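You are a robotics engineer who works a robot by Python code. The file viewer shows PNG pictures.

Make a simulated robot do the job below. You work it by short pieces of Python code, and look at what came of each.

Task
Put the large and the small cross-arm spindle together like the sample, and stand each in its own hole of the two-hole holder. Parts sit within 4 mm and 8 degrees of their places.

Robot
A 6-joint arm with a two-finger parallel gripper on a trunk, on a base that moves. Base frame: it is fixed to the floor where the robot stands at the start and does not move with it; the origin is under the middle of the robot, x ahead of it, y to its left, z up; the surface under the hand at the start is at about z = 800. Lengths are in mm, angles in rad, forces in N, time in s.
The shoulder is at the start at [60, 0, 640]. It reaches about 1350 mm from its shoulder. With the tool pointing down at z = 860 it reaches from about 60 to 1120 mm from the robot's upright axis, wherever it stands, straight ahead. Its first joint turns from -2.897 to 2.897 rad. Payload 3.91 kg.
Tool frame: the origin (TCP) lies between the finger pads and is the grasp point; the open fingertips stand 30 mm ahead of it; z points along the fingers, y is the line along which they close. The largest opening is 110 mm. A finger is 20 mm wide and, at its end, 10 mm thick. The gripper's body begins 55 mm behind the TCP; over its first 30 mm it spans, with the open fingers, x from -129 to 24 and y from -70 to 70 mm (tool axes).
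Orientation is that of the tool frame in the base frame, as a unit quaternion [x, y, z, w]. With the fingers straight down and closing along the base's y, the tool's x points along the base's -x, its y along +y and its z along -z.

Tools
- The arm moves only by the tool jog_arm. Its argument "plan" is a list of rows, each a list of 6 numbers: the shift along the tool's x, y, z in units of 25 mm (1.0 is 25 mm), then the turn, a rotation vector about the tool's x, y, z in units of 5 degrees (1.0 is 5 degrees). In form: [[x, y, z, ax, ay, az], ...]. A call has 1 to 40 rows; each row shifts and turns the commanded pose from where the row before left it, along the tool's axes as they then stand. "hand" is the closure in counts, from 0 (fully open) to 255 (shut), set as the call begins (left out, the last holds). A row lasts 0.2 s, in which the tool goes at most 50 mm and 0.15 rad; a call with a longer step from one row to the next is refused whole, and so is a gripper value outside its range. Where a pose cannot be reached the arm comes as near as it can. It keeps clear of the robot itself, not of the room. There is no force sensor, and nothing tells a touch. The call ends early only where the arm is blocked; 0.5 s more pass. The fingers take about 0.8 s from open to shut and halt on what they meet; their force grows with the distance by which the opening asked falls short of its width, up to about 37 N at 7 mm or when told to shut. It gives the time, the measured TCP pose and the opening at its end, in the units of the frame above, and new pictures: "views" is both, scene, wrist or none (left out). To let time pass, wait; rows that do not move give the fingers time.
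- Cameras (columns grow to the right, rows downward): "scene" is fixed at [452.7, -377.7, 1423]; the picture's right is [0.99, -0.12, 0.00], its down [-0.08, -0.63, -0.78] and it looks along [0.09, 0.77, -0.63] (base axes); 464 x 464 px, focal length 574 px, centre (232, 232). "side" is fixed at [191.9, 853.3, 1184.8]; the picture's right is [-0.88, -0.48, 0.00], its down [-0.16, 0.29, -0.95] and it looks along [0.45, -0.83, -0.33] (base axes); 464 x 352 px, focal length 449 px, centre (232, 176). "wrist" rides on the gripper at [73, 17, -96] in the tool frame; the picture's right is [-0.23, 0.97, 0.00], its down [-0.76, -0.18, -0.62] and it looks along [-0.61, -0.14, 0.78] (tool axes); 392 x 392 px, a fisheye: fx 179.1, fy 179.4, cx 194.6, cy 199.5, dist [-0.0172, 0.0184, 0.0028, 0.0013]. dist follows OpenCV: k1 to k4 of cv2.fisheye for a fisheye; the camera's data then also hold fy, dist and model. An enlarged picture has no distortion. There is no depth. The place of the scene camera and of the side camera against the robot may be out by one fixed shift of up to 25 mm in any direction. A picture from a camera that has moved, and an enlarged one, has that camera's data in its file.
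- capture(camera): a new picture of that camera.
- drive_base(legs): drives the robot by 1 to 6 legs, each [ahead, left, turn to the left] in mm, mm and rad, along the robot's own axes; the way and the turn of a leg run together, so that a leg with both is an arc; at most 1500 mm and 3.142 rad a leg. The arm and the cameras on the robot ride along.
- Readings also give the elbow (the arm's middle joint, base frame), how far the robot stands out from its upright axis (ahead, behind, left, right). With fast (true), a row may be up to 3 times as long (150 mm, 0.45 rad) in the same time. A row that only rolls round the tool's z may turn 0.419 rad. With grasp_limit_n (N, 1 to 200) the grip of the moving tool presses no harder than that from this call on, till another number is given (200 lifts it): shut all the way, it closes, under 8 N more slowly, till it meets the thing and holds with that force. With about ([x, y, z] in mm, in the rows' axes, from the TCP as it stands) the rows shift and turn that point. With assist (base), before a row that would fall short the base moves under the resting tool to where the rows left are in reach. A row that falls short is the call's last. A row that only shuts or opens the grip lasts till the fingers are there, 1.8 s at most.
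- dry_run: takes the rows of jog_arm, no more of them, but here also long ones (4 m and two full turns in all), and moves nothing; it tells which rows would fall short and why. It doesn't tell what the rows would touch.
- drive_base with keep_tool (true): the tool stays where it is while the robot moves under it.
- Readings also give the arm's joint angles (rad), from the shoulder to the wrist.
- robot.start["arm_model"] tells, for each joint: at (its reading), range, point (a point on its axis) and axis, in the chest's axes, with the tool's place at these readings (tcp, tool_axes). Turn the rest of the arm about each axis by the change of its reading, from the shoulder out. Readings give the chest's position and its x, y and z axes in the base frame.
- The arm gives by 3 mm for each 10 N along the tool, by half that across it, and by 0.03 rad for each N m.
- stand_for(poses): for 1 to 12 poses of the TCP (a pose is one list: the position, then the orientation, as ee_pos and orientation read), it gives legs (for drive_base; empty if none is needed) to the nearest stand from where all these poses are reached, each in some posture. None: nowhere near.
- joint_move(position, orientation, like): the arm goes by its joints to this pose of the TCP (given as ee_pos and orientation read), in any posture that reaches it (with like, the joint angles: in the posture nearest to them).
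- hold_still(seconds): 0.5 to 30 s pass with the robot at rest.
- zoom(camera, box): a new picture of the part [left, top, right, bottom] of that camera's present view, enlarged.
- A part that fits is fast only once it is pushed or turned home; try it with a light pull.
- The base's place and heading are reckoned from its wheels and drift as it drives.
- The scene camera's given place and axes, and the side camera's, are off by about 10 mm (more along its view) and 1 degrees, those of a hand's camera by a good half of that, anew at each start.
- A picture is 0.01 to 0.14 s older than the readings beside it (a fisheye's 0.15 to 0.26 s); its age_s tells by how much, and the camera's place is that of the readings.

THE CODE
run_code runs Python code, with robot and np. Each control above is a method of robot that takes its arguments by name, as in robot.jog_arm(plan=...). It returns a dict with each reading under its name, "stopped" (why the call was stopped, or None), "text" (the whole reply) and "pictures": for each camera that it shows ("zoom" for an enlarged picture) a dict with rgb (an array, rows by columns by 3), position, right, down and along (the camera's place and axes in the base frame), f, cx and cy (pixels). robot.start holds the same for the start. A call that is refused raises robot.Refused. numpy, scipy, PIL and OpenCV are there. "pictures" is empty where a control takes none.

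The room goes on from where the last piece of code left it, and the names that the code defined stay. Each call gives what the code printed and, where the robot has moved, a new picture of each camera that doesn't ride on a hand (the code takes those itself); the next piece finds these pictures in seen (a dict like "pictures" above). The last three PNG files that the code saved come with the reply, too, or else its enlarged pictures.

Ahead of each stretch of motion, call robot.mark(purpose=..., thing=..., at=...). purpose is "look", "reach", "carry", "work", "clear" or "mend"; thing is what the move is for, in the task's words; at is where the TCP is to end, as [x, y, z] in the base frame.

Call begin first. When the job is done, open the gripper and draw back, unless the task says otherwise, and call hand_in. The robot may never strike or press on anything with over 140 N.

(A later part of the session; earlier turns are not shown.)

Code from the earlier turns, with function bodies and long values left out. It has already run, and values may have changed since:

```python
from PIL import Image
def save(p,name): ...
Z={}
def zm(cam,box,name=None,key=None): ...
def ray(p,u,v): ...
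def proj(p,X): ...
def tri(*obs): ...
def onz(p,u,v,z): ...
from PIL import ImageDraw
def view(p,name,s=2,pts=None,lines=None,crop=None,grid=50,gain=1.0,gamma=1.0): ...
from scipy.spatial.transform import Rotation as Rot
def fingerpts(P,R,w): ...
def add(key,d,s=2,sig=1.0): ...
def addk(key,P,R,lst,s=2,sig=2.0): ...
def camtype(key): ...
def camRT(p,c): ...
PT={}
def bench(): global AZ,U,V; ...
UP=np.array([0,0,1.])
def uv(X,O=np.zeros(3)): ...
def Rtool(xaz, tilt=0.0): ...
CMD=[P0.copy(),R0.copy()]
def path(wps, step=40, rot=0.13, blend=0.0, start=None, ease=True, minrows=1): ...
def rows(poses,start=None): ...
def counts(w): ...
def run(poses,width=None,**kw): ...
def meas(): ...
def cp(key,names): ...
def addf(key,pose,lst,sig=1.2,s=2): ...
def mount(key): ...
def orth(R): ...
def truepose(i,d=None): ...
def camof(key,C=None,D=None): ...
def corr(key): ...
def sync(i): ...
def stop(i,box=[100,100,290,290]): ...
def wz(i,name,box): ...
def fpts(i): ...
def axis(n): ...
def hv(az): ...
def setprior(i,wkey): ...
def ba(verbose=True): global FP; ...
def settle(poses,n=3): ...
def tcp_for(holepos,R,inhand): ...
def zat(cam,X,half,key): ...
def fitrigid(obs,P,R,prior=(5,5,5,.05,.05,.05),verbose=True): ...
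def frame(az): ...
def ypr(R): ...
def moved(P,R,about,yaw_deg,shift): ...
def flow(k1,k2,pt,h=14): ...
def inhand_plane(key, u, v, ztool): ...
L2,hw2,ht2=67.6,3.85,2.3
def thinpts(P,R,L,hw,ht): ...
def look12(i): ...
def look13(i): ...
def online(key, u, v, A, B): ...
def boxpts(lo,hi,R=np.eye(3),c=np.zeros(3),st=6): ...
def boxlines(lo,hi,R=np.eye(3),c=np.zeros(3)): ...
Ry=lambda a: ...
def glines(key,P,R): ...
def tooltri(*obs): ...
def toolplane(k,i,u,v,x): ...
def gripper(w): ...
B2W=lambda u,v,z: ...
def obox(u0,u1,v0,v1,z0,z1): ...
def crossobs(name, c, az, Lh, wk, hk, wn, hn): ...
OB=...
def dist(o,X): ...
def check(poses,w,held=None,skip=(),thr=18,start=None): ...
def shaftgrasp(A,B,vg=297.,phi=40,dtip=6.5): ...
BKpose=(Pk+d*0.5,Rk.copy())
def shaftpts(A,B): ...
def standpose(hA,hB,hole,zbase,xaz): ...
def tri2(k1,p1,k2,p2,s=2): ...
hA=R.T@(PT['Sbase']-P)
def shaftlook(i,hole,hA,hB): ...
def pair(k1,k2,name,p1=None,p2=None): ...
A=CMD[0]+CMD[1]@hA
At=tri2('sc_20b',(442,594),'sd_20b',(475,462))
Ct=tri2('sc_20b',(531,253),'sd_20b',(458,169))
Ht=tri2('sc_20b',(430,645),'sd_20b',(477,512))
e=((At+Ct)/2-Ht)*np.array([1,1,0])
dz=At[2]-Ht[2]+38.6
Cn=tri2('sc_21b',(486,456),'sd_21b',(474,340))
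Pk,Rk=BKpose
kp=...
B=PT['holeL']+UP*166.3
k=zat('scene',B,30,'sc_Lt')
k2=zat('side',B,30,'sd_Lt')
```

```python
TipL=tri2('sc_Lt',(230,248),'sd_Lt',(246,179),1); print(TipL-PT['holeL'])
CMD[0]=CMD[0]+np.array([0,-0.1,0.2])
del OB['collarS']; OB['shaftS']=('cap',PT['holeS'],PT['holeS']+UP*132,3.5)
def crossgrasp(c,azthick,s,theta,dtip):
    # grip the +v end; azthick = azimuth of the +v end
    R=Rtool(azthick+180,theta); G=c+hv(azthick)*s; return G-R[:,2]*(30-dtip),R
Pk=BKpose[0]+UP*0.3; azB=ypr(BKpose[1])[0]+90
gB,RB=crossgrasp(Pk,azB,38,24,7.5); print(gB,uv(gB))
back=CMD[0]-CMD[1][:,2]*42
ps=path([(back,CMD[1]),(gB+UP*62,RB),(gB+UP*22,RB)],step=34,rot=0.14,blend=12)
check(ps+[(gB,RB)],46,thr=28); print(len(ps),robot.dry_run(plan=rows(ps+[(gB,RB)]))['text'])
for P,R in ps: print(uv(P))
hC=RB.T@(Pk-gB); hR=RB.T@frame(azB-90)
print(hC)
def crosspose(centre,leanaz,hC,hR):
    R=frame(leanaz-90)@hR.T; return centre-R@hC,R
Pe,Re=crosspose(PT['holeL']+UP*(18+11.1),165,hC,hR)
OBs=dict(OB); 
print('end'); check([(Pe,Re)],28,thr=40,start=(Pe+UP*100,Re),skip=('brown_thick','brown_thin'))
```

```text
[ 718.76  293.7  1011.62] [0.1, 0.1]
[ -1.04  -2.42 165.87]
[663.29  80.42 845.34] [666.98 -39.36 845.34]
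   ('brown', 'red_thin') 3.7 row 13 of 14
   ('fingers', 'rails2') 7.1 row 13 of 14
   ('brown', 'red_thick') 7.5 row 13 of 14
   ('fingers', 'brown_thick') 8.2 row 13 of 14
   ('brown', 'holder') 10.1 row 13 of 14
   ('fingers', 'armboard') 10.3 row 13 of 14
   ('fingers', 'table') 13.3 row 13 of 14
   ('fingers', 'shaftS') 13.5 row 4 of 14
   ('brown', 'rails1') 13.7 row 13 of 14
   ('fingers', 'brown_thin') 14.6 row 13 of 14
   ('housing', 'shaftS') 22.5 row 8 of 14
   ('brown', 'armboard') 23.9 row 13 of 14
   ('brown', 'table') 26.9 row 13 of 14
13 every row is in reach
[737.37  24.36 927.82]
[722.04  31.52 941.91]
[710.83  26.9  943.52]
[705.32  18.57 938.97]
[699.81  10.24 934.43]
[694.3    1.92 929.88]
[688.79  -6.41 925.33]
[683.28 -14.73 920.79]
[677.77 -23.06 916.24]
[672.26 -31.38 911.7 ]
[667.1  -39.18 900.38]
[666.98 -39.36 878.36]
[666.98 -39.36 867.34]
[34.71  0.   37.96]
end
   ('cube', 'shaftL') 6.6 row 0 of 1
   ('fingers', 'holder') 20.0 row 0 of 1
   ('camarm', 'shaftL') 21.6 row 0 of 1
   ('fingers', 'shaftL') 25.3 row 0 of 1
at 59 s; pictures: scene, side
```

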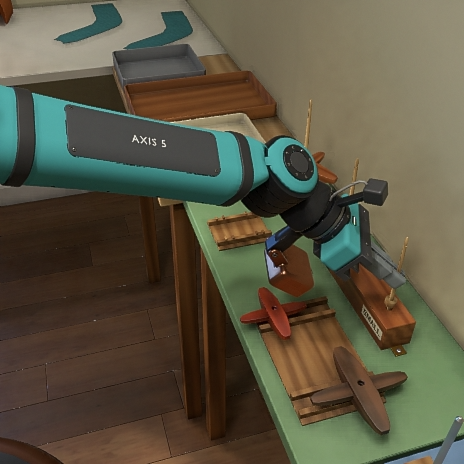

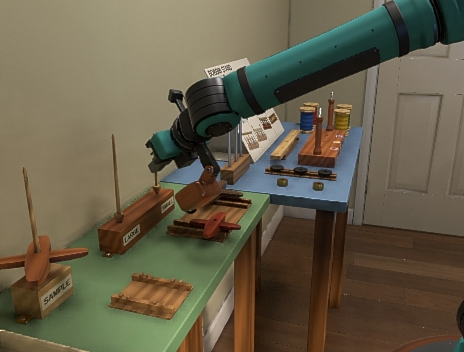

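```python
back=CMD[0]-CMD[1][:,2]*55
ps=path([(back,CMD[1]),(gB+UP*62,RB),(gB+UP*20,RB)],step=34,rot=0.14,blend=12)
check(ps,46,thr=25)
robot.mark(purpose='clear',thing='small shaft',at=[float(x) for x in back])
run([tuple(CMD)],width=46)
robot.mark(purpose='reach',thing='large cross (both arms)',at=[float(x) for x in gB])
r=run(settle(ps))
stop('22')
Pk,Rk=BKpose; Pk=Pk+UP*0.3
kp=[Pk+Rk@np.array(m) for m in [(0,0,11.1),(5.2,67.6,4.2),(-5.2,67.6,4.2),(5.2,-67.6,4.2),(-5.2,-67.6,4.2)]]+thinpts(Pk-UP*0.5,Rk,L2,hw2,ht2)
k=wz('22','bx',[95,75,270,235]); view(Z[k],'a.png',gamma=0.6,pts=proj(corr(k),kp))
k=zat('scene',Pk+V*25+UP*15,56,'sc_g22'); view(Z[k],'b.png',gamma=0.6,pts=proj(corr(k),fpts('22')))
k=zat('side',Pk+V*100+UP*20,56,'sd_g22'); view(Z[k],'c.png',gamma=0.6,pts=proj(corr(k),fpts('22')))
```

```text
('fingers', 'brown_thick') 8.2 row 13 of 14
   ('brown', 'holder') 10.4 row 13 of 14
   ('brown', 'red_thick') 16.8 row 13 of 14
   ('fingers', 'brown_thin') 19.1 row 13 of 14
   ('fingers', 'shaftS') 19.1 row 0 of 14
   ('brown', 'red_thin') 21.6 row 13 of 14
rows 1 stopped None t 59.5 P [728.5 152.5 920.7] dP [-0.83 -0.99 -0.06] dR mrad [-3.61  5.03 -3.65] w 46.0 q [-0.36, -0.026, 0.0, 2.014, -0.932, 0.595, -1.873]
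rows 17 stopped None t 63.0 P [663.4  79.8 864.3] dP [ 0.11 -0.62 -1.04] dR mrad [-6.08  1.04 -3.44] w 46.0 q [-0.271, 0.068, 0.0, 1.909, -0.449, 1.236, -1.311]
ee [663.4  79.8 864.3] cam [663.63  79.74 864.92] cmd [663.29  80.42 865.34] e [ 0.62 -3.76  0.91]
at 63 s; pictures: scene, side, a.png, b.png, c.png
```

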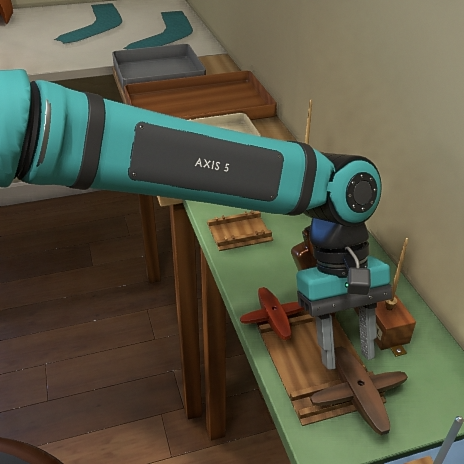

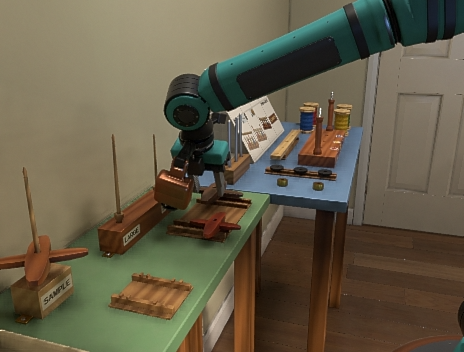

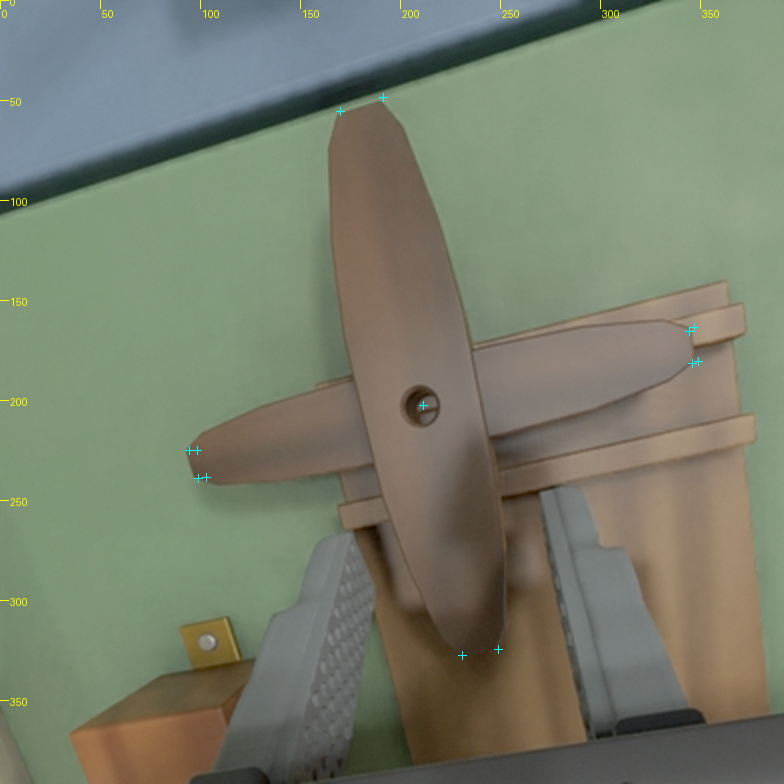

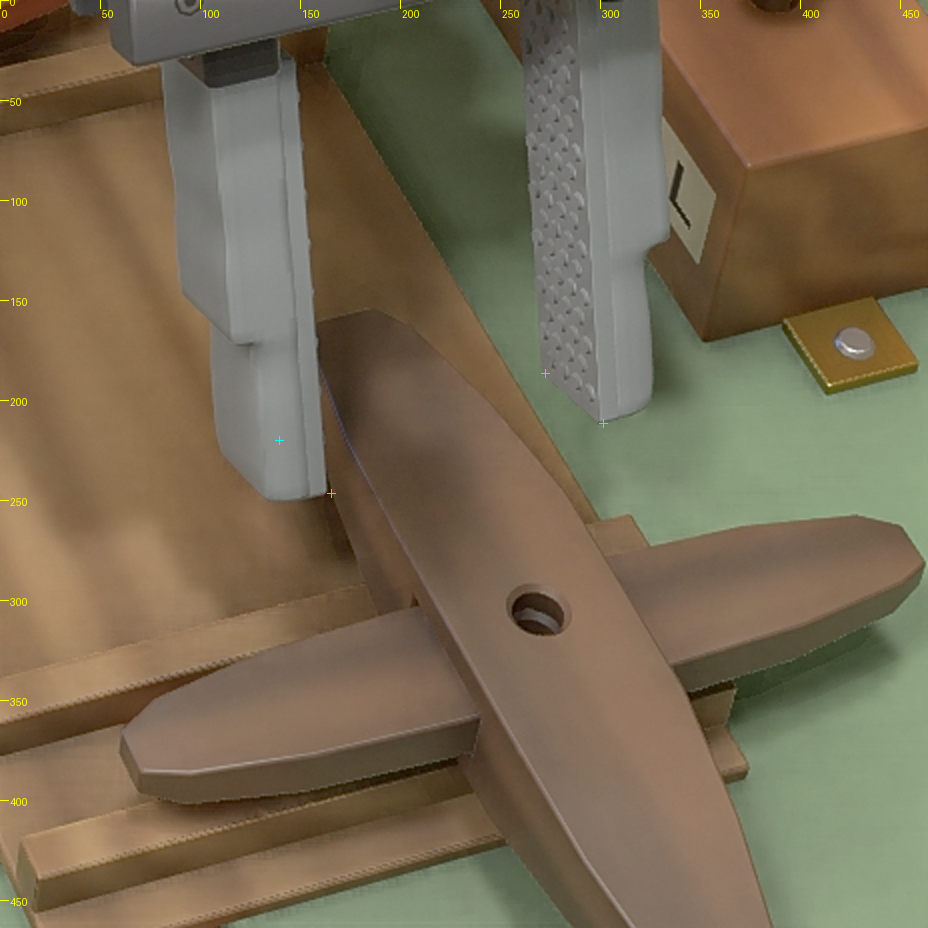

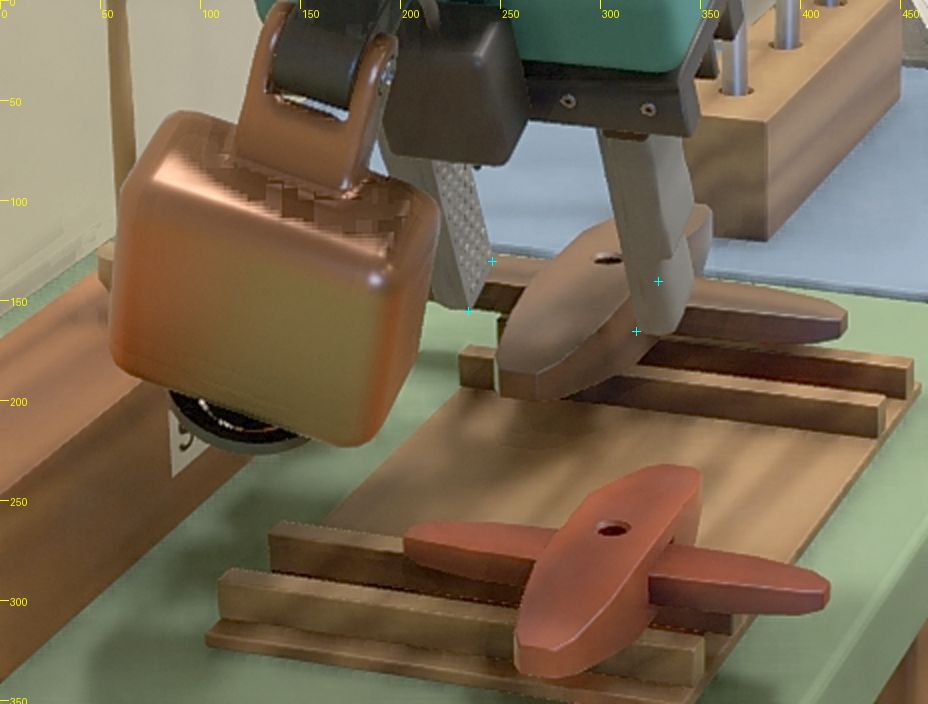

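```python
add('w22_bx',dict(BX=(420,407),BX_mb=(338,113),BX_mf=(381,102),H_Sb=(71,735),screwS=(207,643)),sig=0.8)
add('sc_bx',dict(BX=(480.5,419),BX_mf=(657,827),BX_mb=(720,808),screwS=(796,151)),sig=0.7)
add('sd_g22',dict(BX=(609,259)),sig=1.0)
addf('w22_bx','22',[((1,-1),(352,532)),((1,1),(541,491))],1.0)
addf('sc_g22','22',[((1,1),(327,493)),((1,-1),(598,423)),((-1,-1),(540,370))],1.0)
addf('sd_g22','22',[((-1,-1),(472,311)),((1,-1),(495,261))],1.5)
sd=ba(False)
P,R=truepose('22'); print('pose22',P-CMD[0],1e3*Rot.from_matrix(R@CMD[1].T).as_rotvec()); print(PT['BX'],Pk+UP*11.1)
for uvp in [(360,446),(113,360),(260,454),(412,395)]:
    for x in(-125,-107):
        t=toolplane('sd_g22','22',*uvp,x); print(uvp,t,uv(P+R@t-UP*20))
```

```text
pose22 [-0.62 -0.33  0.05] [-2.97 -0.14 -1.9 ]
[671.89  34.1  835.85] [671.78  34.04 835.89]
(360, 446) [-125.      4.51  -44.32] [661.87  92.44 834.65]
(360, 446) [-107.     -7.02  -23.16] [673.38  67.35 822.71]
(113, 360) [-125.    -53.66  -62.88] [720.05 100.   851.56]
(113, 360) [-107.    -67.21  -42.36] [733.58  75.17 840.2 ]
(260, 454) [-125.    -22.55  -36.66] [688.93  89.29 827.65]
(260, 454) [-107.    -35.02  -15.23] [701.38  64.09 815.46]
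(412, 395) [-125.     21.53  -64.23] [644.86 100.6  852.82]
(412, 395) [-107.     10.6   -43.76] [655.77  75.79 841.51]
at 63 s; pictures: none, as the robot has not moved
```

```python
sync('22')
Pk=PT['BX']-UP*11.1
gB,RB=crossgrasp(Pk,azB,38,24,7.5)
r=run(path([(gB,RB)],step=12),width=40)
r=run(settle([tuple(CMD)],2),width=0)
stop('23')
kp=[Pk+Rk@np.array(m) for m in [(0,0,11.1),(5.2,67.6,4.2),(-5.2,67.6,4.2),(5.2,-67.6,4.2),(-5.2,-67.6,4.2)]]+thinpts(Pk-UP*0.5,Rk,L2,hw2,ht2)
k=wz('23','bx',[95,60,270,235]); view(Z[k],'a.png',gamma=0.6,pts=proj(corr(k),kp))
k=zat('scene',Pk,56,'sc_g23'); view(Z[k],'b.png',gamma=0.6,pts=proj(corr(k),kp))
```

```text
rows 4 stopped None t 64.2 P [663.3  80.3 844.3] dP [-0.09 -0.18 -1.01] dR mrad [ 1.25  0.02 -4.51] w 40.1 q [-0.269, 0.079, 0.0, 1.934, -0.449, 1.201, -1.3]
rows 3 stopped None t 65.1 P [663.1  80.8 844.3] dP [-0.29  0.32 -1.01] dR mrad [ 2.51  1.52 -4.78] w 26.8 q [-0.269, 0.079, 0.0, 1.934, -0.449, 1.203, -1.299]
ee [663.1  80.8 844.3] cam [663.14  80.72 844.47] cmd [663.39  80.48 845.31] e [-2.   -1.37  0.61]
at 65 s; pictures: scene, side, a.png, b.png
```

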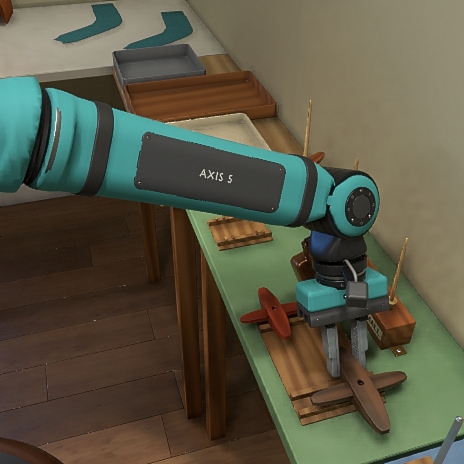

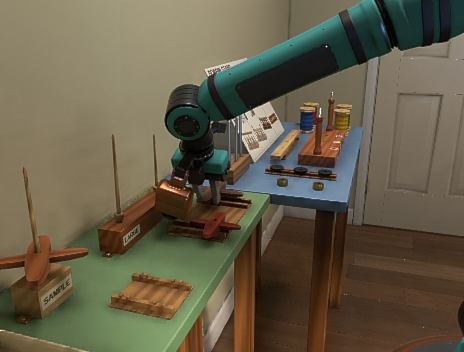

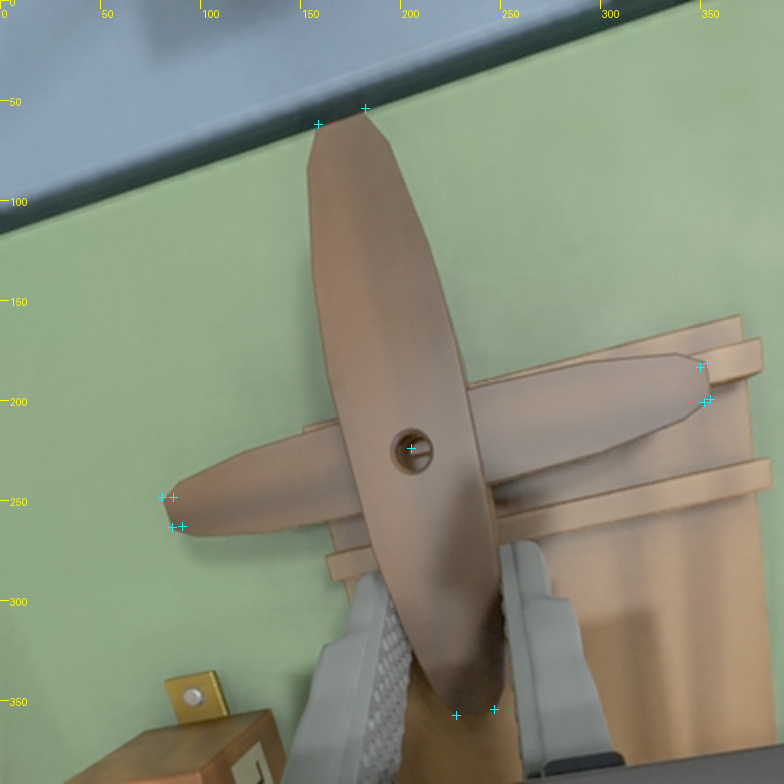

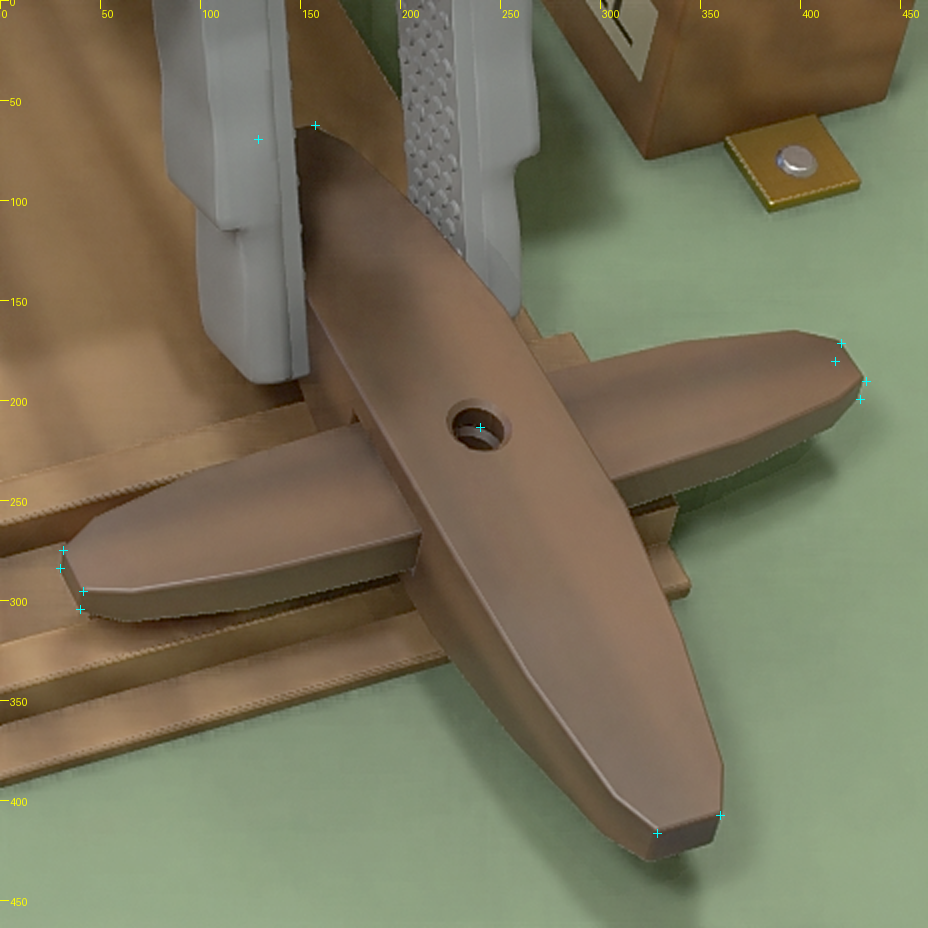

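```python
P,R=CMD
hC=R.T@(Pk-P); hR=R.T@frame(azB-90); print(hC)
def crosspts(hC,hR,Lh,wk,hk,wn,hn): return np.vstack([boxpts((-wk,-Lh,-hk),(wk,Lh,hk),hR,hC),boxpts((-Lh,-wn,-hn),(Lh,wn,hn),hR,hC)])
held=crosspts(hC,hR,67.6,14.8,11.1,11.2,5.2)
for n_ in('brown_thick','brown_thin'): OB.pop(n_,None)
OB['shaftL']=('cap',PT['holeL'],TipL-UP*3,3.5)
Ph,Rh=crosspose(TipL+UP*(8+11.1),165,hC,hR)
Pm,Rm=crosspose(B2W(672,40,1030),130,hC,hR)
ps=path([(CMD[0]+UP*60,CMD[1]),(Pm,Rm),(Ph+UP*14,Rh),(Ph,Rh)],step=34,rot=0.12,blend=14)
check(ps,27,held,thr=35)
Pe,Re=crosspose(PT['holeL']+UP*(18+11.1),165,hC,hR)
print(len(ps),robot.dry_run(plan=rows(ps+[(Pe,Re)]))['text'])
for P,R in ps: print(uv(P+R@hC),ypr(R@hR))
```

```text
[34.71  0.   37.96]
   ('held', 'rails2') 5.3 row 0 of 15
   ('held', 'shaftL') 7.5 row 14 of 15
   ('brown', 'red_thick') 7.9 row 0 of 15
   ('brown', 'red_thin') 8.4 row 0 of 15
   ('brown', 'holder') 10.0 row 0 of 15
   ('fingers', 'rails2') 12.0 row 0 of 15
   ('held', 'armboard') 15.5 row 0 of 15
   ('fingers', 'armboard') 15.7 row 0 of 15
   ('held', 'table') 18.5 row 0 of 15
   ('fingers', 'table') 18.7 row 0 of 15
   ('brown', 'rails1') 19.2 row 0 of 15
   ('held', 'shaftS') 20.8 row 6 of 15
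   ('held', 'wall') 20.8 row 14 of 15
   ('housing', 'shaftS') 26.7 row 0 of 15
   ('brown', 'armboard') 29.3 row 0 of 15
   ('fingers', 'shaftL') 31.5 row 14 of 15
   ('brown', 'table') 32.3 row 0 of 15
15 every row is in reach
[667.15 -86.65 835.69] [10.38  0.    0.  ]
[667.15 -86.65 857.56] [10.38  0.    0.  ]
[667.39 -81.82 889.52] [11.56  0.   -0.  ]
[668.38 -61.24 915.05] [16.56 -0.    0.  ]
[669.35 -39.76 940.18] [21.68  0.   -0.  ]
[670.25 -17.9  965.31] [26.81  0.    0.  ]
[671.04   4.32 990.44] [31.93 -0.    0.  ]
[ 671.7    26.89 1015.57] [37.06  0.    0.  ]
[ 680.75   50.78 1031.38] [43.29 -0.    0.  ]
[ 698.12   72.88 1034.17] [49.93 -0.    0.  ]
[ 715.08   95.47 1036.96] [56.56 -0.    0.  ]
[ 731.59  118.49 1039.75] [63.19  0.   -0.  ]
[ 747.6   141.9  1042.54] [69.83 -0.   -0.  ]
[ 757.95  157.66 1041.03] [74.24 -0.    0.  ]
[ 759.7   160.38 1030.72] [75. -0. -0.]
at 65 s; pictures: scene, side
```

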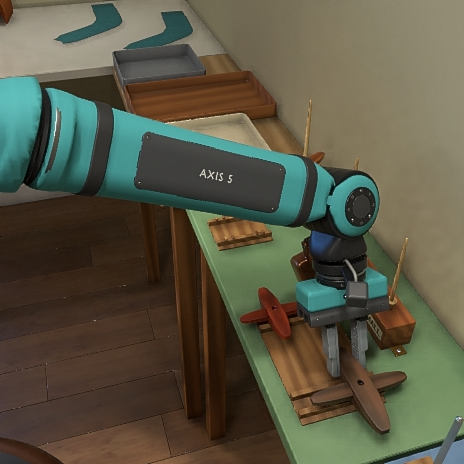

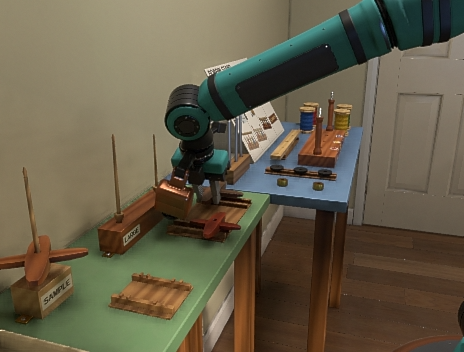

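```python
Pm,Rm=crosspose(B2W(662,40,1030),130,hC,hR)
ps=path([(CMD[0]+UP*60,CMD[1]),(Pm,Rm),(Ph+UP*14,Rh),(Ph,Rh)],step=32,rot=0.11,blend=14)
robot.mark(purpose='carry',thing='large cross (both arms)',at=[float(x) for x in Pe])
r=run(settle(ps))
stop('24')
def crossmodel(Lh,hk,hwk,htk,hwn,htn): return dict(hole=(0,0,hk),kp1=(hwk,Lh,htk),kp2=(-hwk,Lh,htk),km1=(hwk,-Lh,htk),km2=(-hwk,-Lh,htk),np1=(Lh,hwn,htn-0.5),np2=(Lh,-hwn,htn-0.5),nm1=(-Lh,hwn,htn-0.5),nm2=(-Lh,-hwn,htn-0.5))
MB=crossmodel(67.6,11.1,5.2,4.2,3.85,2.3)
def crosslook(i,M,tip,half=62):
    Pc=CMD[0]+CMD[1]@hC; Rc=CMD[1]@hR; kp=[Pc+Rc@np.array(m) for m in M.values()]+[tip]
    k=zat('scene',Pc,half,'sc_x%s'%i); view(Z[k],'a.png',gamma=0.6,pts=proj(corr(k),kp))
    k=zat('side',Pc,half*0.8,'sd_x%s'%i); view(Z[k],'b.png',gamma=0.6,pts=proj(corr(k),kp))
    k=wz(i,'x',[95,60,270,235]); view(Z[k],'c.png',gamma=0.6,pts=proj(corr(k),kp))
crosslook('24',MB,TipL)
```

```text
rows 19 stopped None t 69.1 P [ 673.6  305.9 1051.2] dP [ 0.39 -0.   -0.08] dR mrad [ 2.35  2.02 -8.33] w 26.8 q [-0.552, 0.045, 0.0, 1.588, -0.319, 1.227, -2.257]
ee [ 673.6  305.9 1051.2] cam [ 673.93  305.42 1052.34] cmd [ 673.21  305.9  1051.28] e [-0.81  0.27  1.88]
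at 69 s; pictures: scene, side, a.png, b.png, c.png
```

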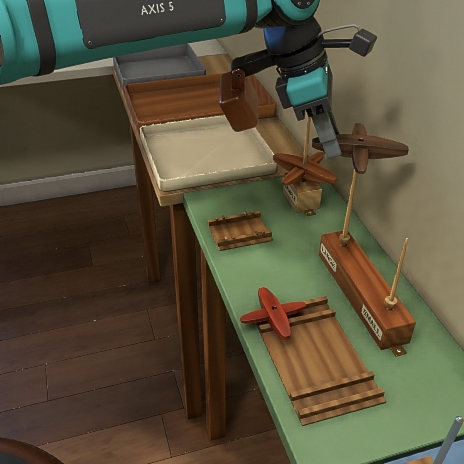

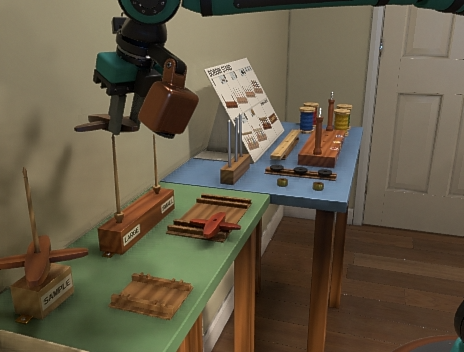

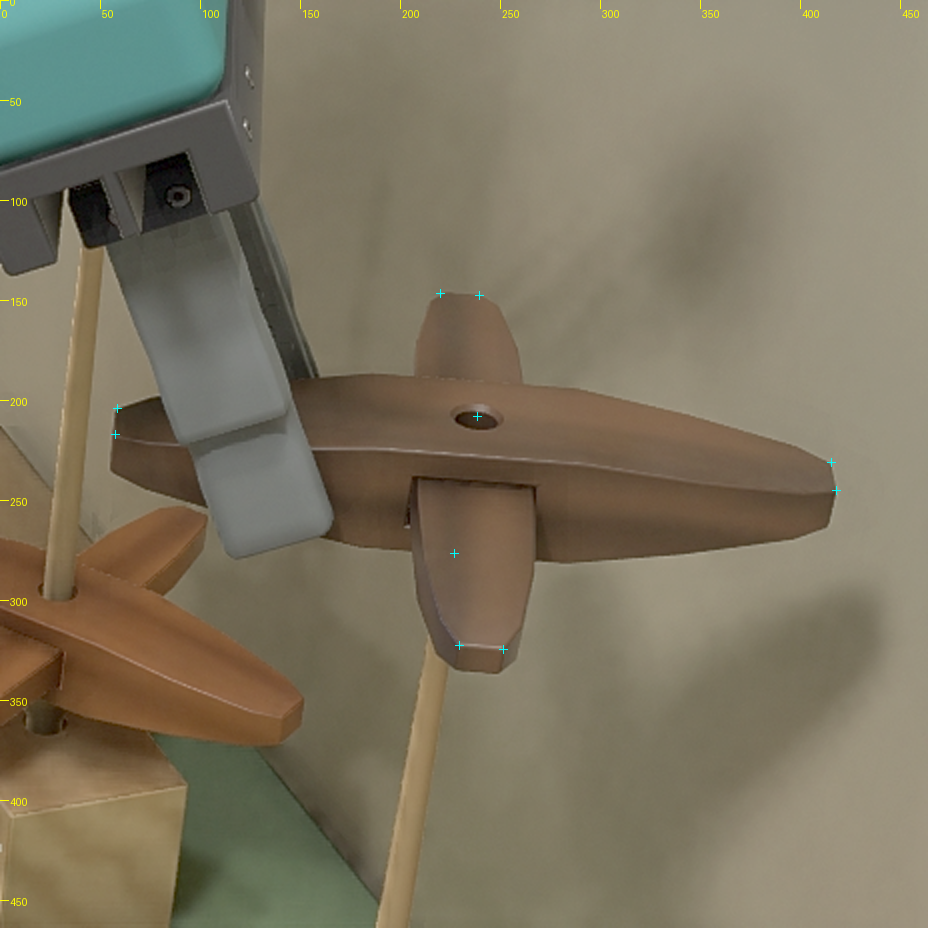

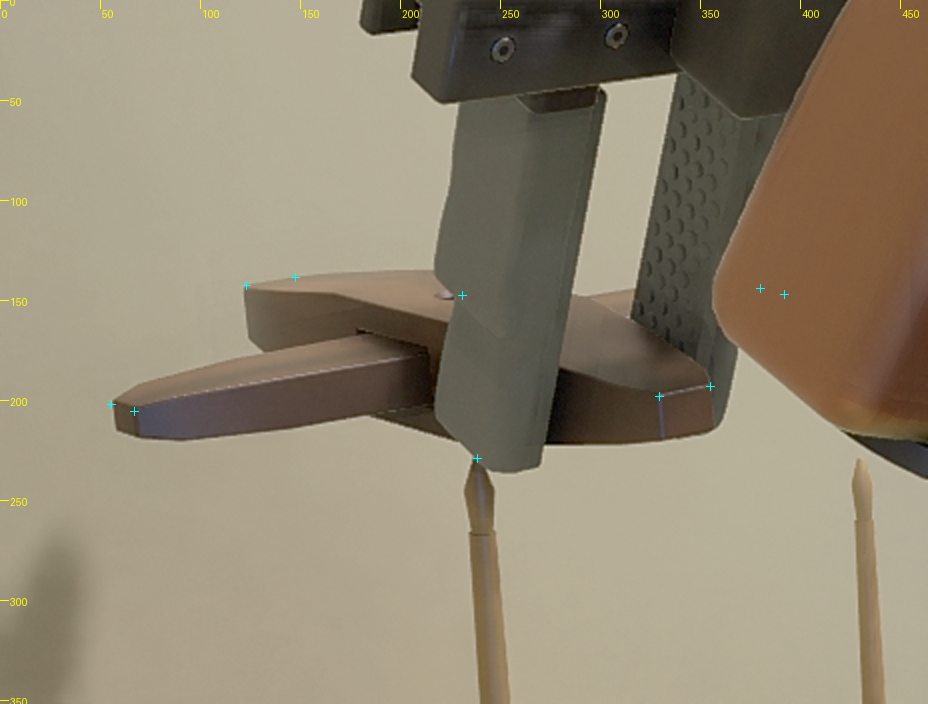

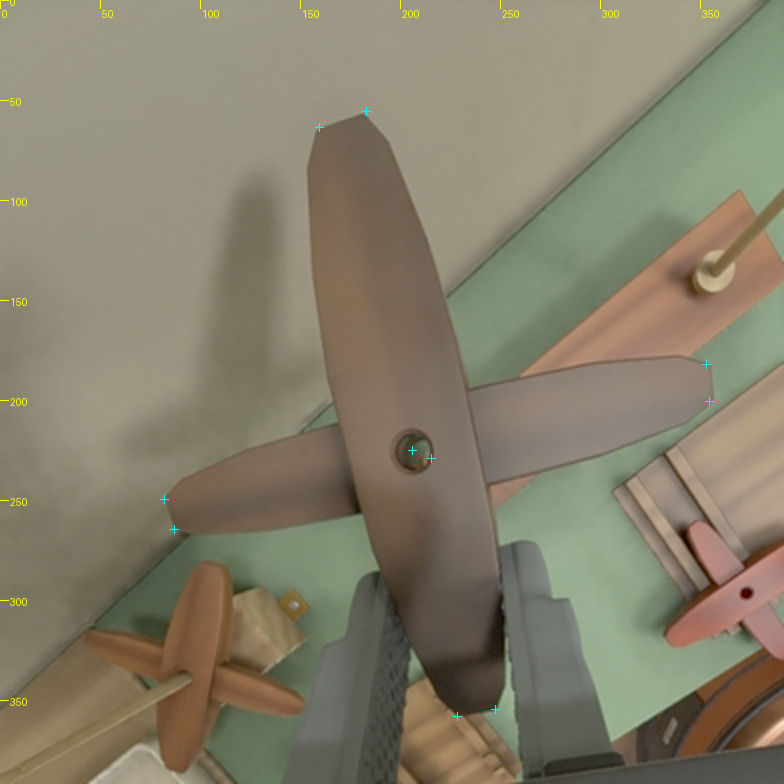

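```python
Pc=CMD[0]+CMD[1]@hC; Rc=CMD[1]@hR
obs=[('sc_x24',MB['hole'],(477,417)),('sc_x24',MB['kp1'],(117,409)),('sc_x24',MB['kp2'],(114,437)),('sc_x24',MB['km1'],(831,463)),('sc_x24',MB['km2'],(836,493)),
('sd_x24',MB['kp1'],(660,396)),('sd_x24',MB['kp2'],(711,386)),('sd_x24',MB['km1'],(244,286))]
Pf,Rf=fitrigid(obs,Pc,Rc,prior=(3,3,3,.01,.01,.02)); print(Pf-Pc,ypr(Rf),'bottom hole - tip',Pf-Rf[:,2]*11.1-TipL)
k=wz('24','h',[172,145,202,175]); q=corr(k)
circ=lambda c,R,r:[tuple(x) for x in proj(q,[c+R@np.array([r*np.cos(t),r*np.sin(t),0]) for t in np.linspace(0,6.284,40)])]
view(Z[k],'a.png',gamma=0.5,pts=proj(q,[TipL]),lines=[circ(Pc+UP*11.1,Rc,5.2),circ(Pc-UP*10,Rc,4.1)])
k=zat('side',TipL+UP*8,20,'sd_24t'); view(Z[k],'b.png',gamma=0.5,pts=proj(corr(k),[TipL]))
```

```text
res [ 0.1  0.2  0.1  0.1  0.8 -0.6 -0.2 -0.   0.1 -1.2  0.2  0.2  0.   0.2  0.7  0.6] sd [0.12 0.19 0.13 6.79 2.48 2.85]
[ 0.03  0.07 -0.16] [75.23  0.13  0.06] bottom hole - tip [0.02 0.1  7.84]
at 69 s; pictures: a.png, b.png
```

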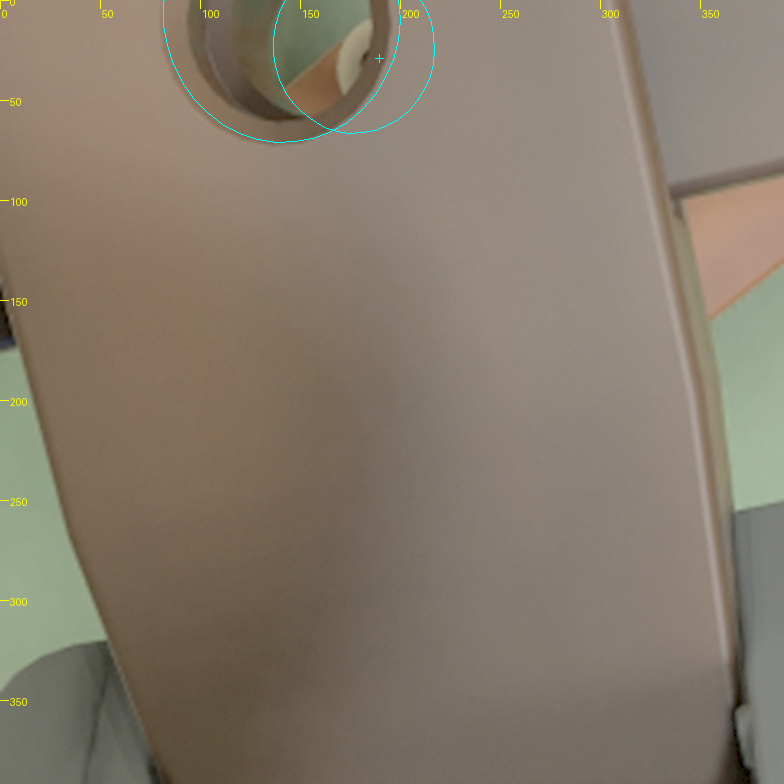

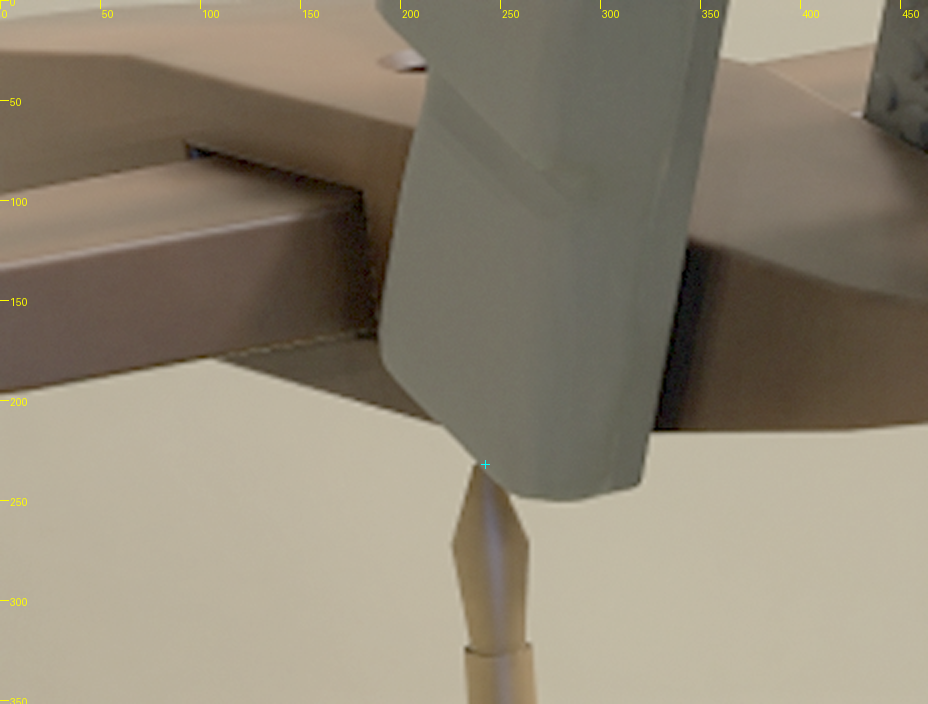

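```python
HL=np.array([719.73,296.28,845.69])
def along(z,tip,hole): return hole+(tip-hole)*(z-hole[2])/(tip[2]-hole[2])
zc=Pf[2]-42; tgt=along(zc,TipL,HL)
off=CMD[0]-Pf
r=run(settle(path([(CMD[0]-UP*16,CMD[1]),(tgt+off,CMD[1])],step=7),2))
stop('25')
crosslook('25',MB,TipL)
```

```text
rows 11 stopped None t 71.3 P [ 675.   306.4 1009.5] dP [1.68 0.21 0.22] dR mrad [ 2.35  2.02 -8.33] w 26.8 q [-0.552, 0.049, 0.0, 1.662, -0.328, 1.155, -2.229]
ee [ 675.   306.4 1009.5] cam [ 674.3   307.2  1009.06] cmd [ 673.32  306.19 1009.28] e [-0.02  0.37  2.37]
at 71 s; pictures: scene, side, a.png, b.png, c.png
```

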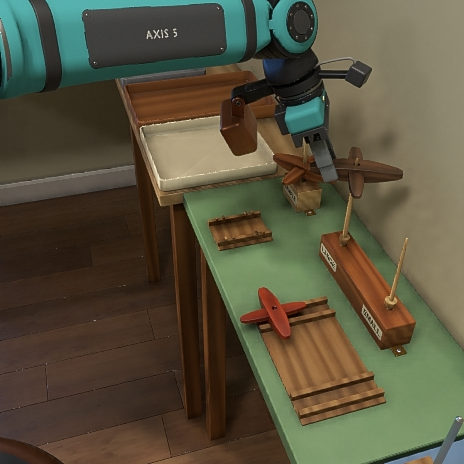

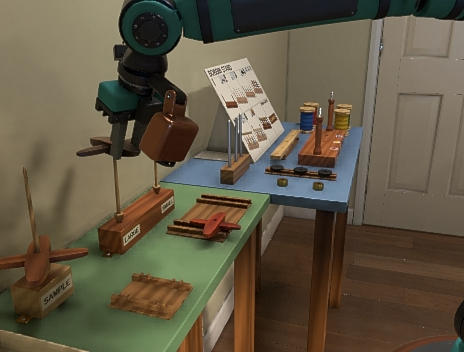

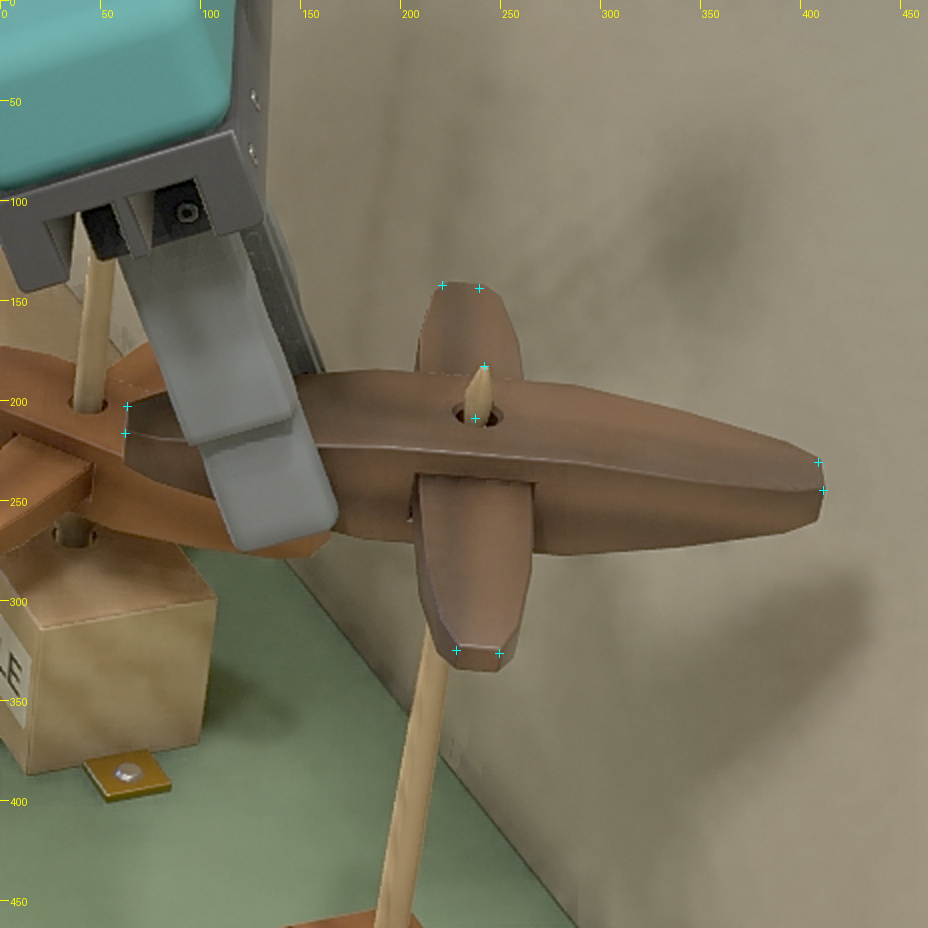

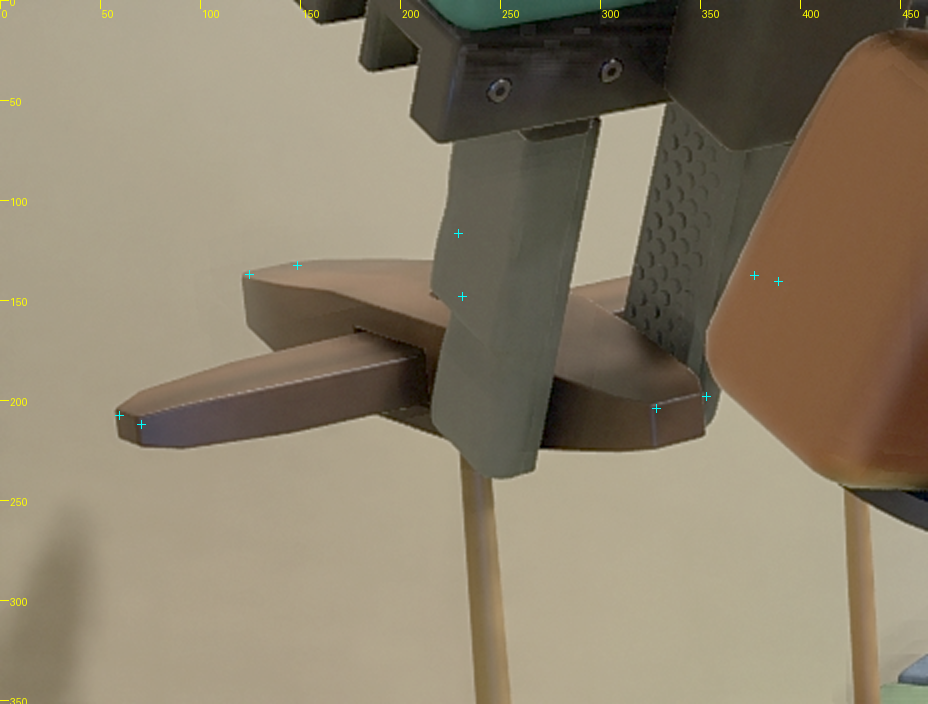

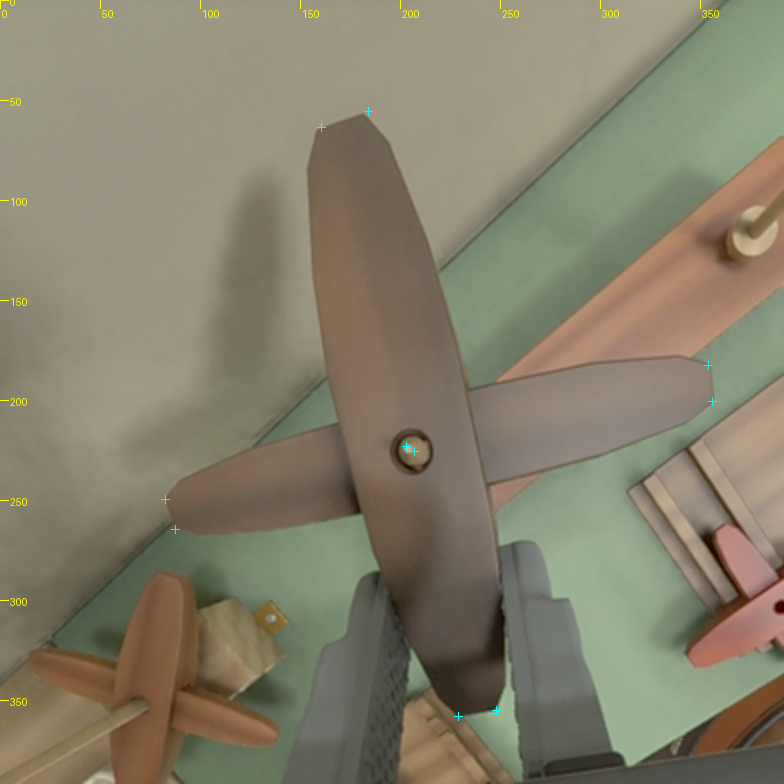

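```python
Pc=CMD[0]+CMD[1]@hC; Rc=CMD[1]@hR
obs=[('sc_x25',MB['hole'],(477,415)),('sc_x25',MB['kp1'],(128,403)),('sc_x25',MB['km1'],(820,459)),('sc_x25',MB['km2'],(826,489)),
('sd_x25',MB['kp1'],(653,404)),('sd_x25',MB['kp2'],(703,393)),('sd_x25',MB['km1'],(243,274))]
Pf,Rf=fitrigid(obs,Pc,Rc,prior=(3,3,3,.01,.01,.02)); print(Pf-Pc,ypr(Rf))
off=CMD[0]-Pf
tgt=HL.copy(); tgt[2]=874+5
r=run(settle(path([(tgt+off,CMD[1])],step=14),2))
stop('26')
crosslook('26',MB,TipL)
```

```text
res [ 0.4 -0.2  0.7 -0.2  0.   0.1 -0.5 -0.7  0.2  0.5  0.  -0.   0.5  0.3] sd [0.14 0.18 0.13 6.82 2.49 2.6 ]
[0.5  0.55 0.43] [75.25  0.09  0.21]
rows 12 stopped None t 73.9 P [674.6 307.5 898.2] dP [ 0.91 -0.43 -0.93] dR mrad [ 2.3   1.61 -8.6 ] w 26.8 q [-0.553, 0.079, 0.0, 1.831, -0.367, 0.969, -2.15]
ee [674.6 307.5 898.2] cam [674.62 307.47 899.77] cmd [673.69 307.93 899.13] e [-0.3   1.5   2.32]
at 74 s; pictures: scene, side, a.png, b.png, c.png
```

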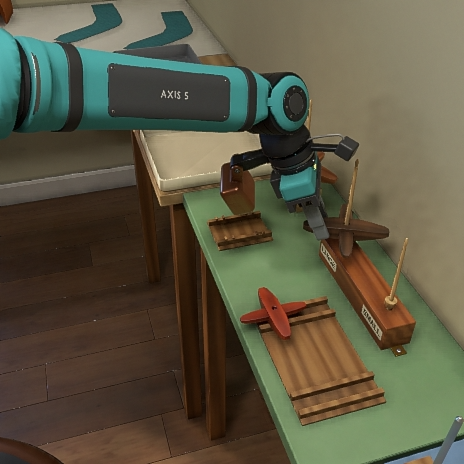

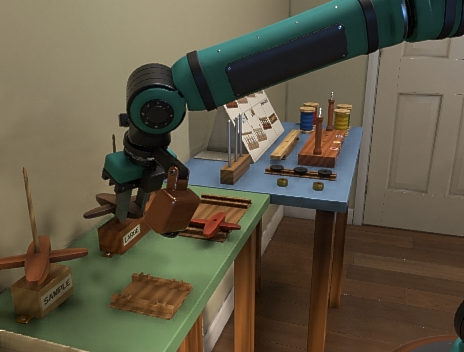

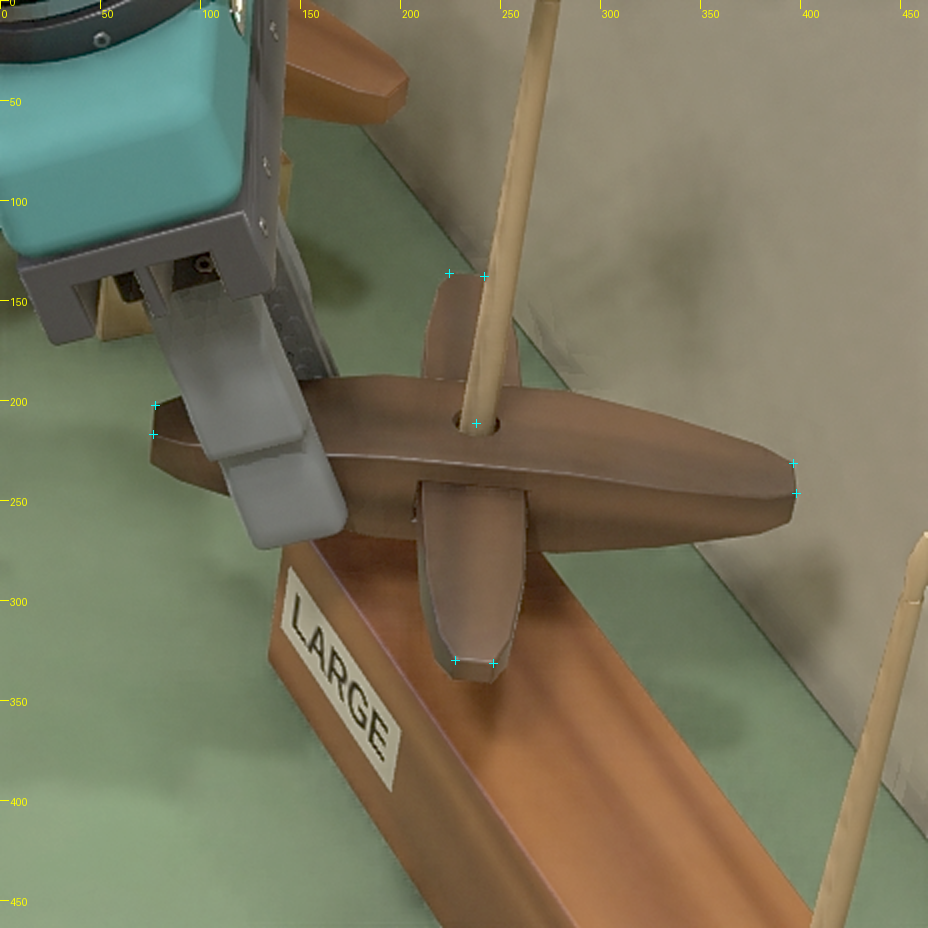

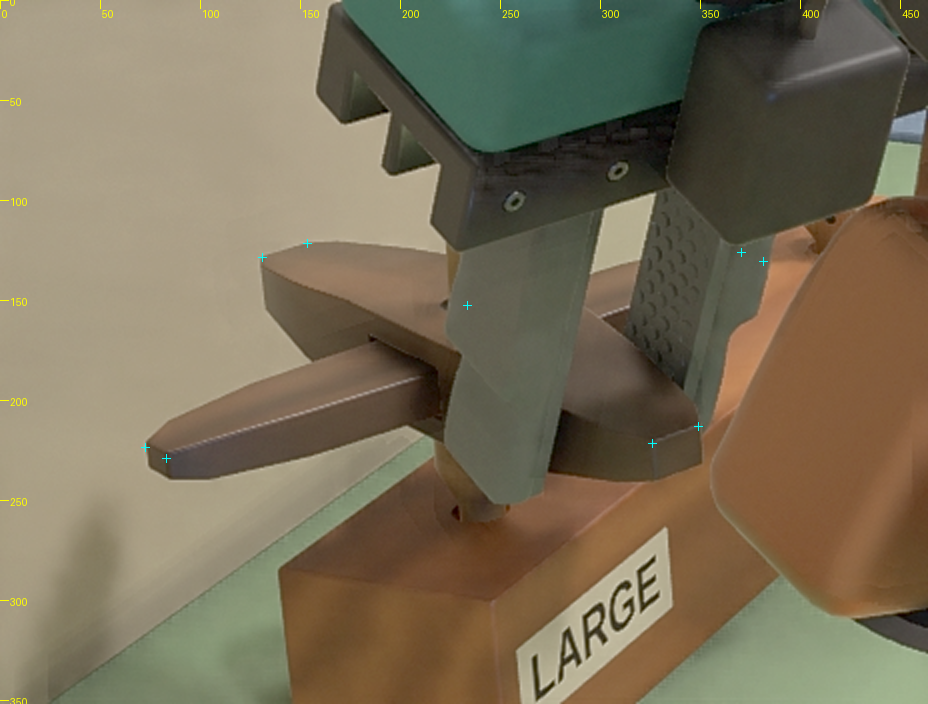

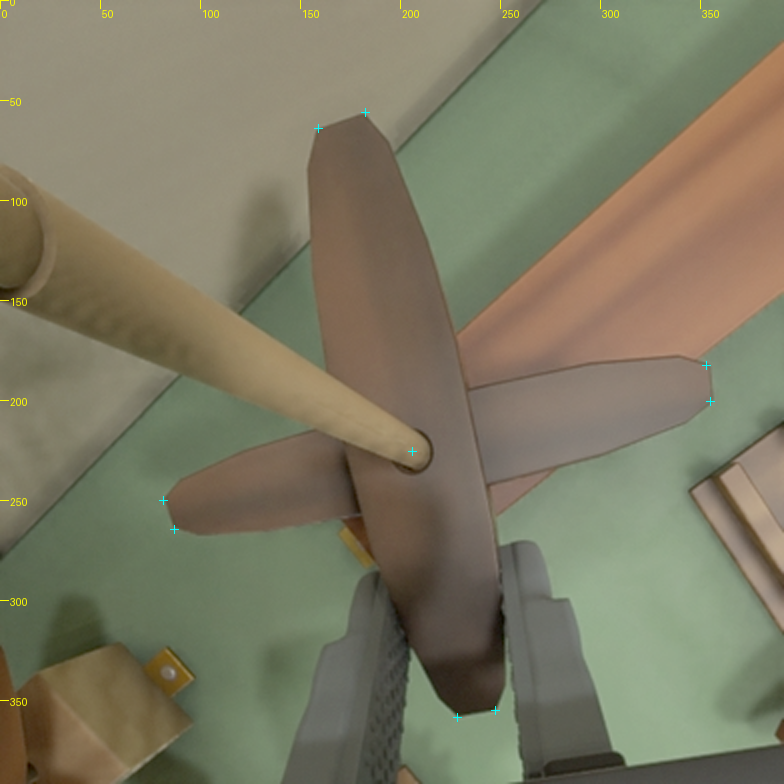

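```python
robot.mark(purpose='work',thing='large cross (both arms)',at=[float(x) for x in CMD[0]-UP*6.8])
r=run(settle([(CMD[0]-UP*z,CMD[1]) for z in(2.5,5,6.8)],2))
stop('27')
crosslook('27',MB,TipL)
```

```text
rows 5 stopped None t 75.0 P [673.5 308.  893.6] dP [-0.19  0.07  1.27] dR mrad [ 3.32 -2.47 -6.14] w 26.8 q [-0.553, 0.08, 0.0, 1.84, -0.375, 0.955, -2.142]
ee [673.5 308.  893.6] cam [673.59 306.6  893.76] cmd [673.69 307.93 892.33] e [-2.08 -3.25 -1.13]
at 75 s; pictures: scene, side, a.png, b.png, c.png
```

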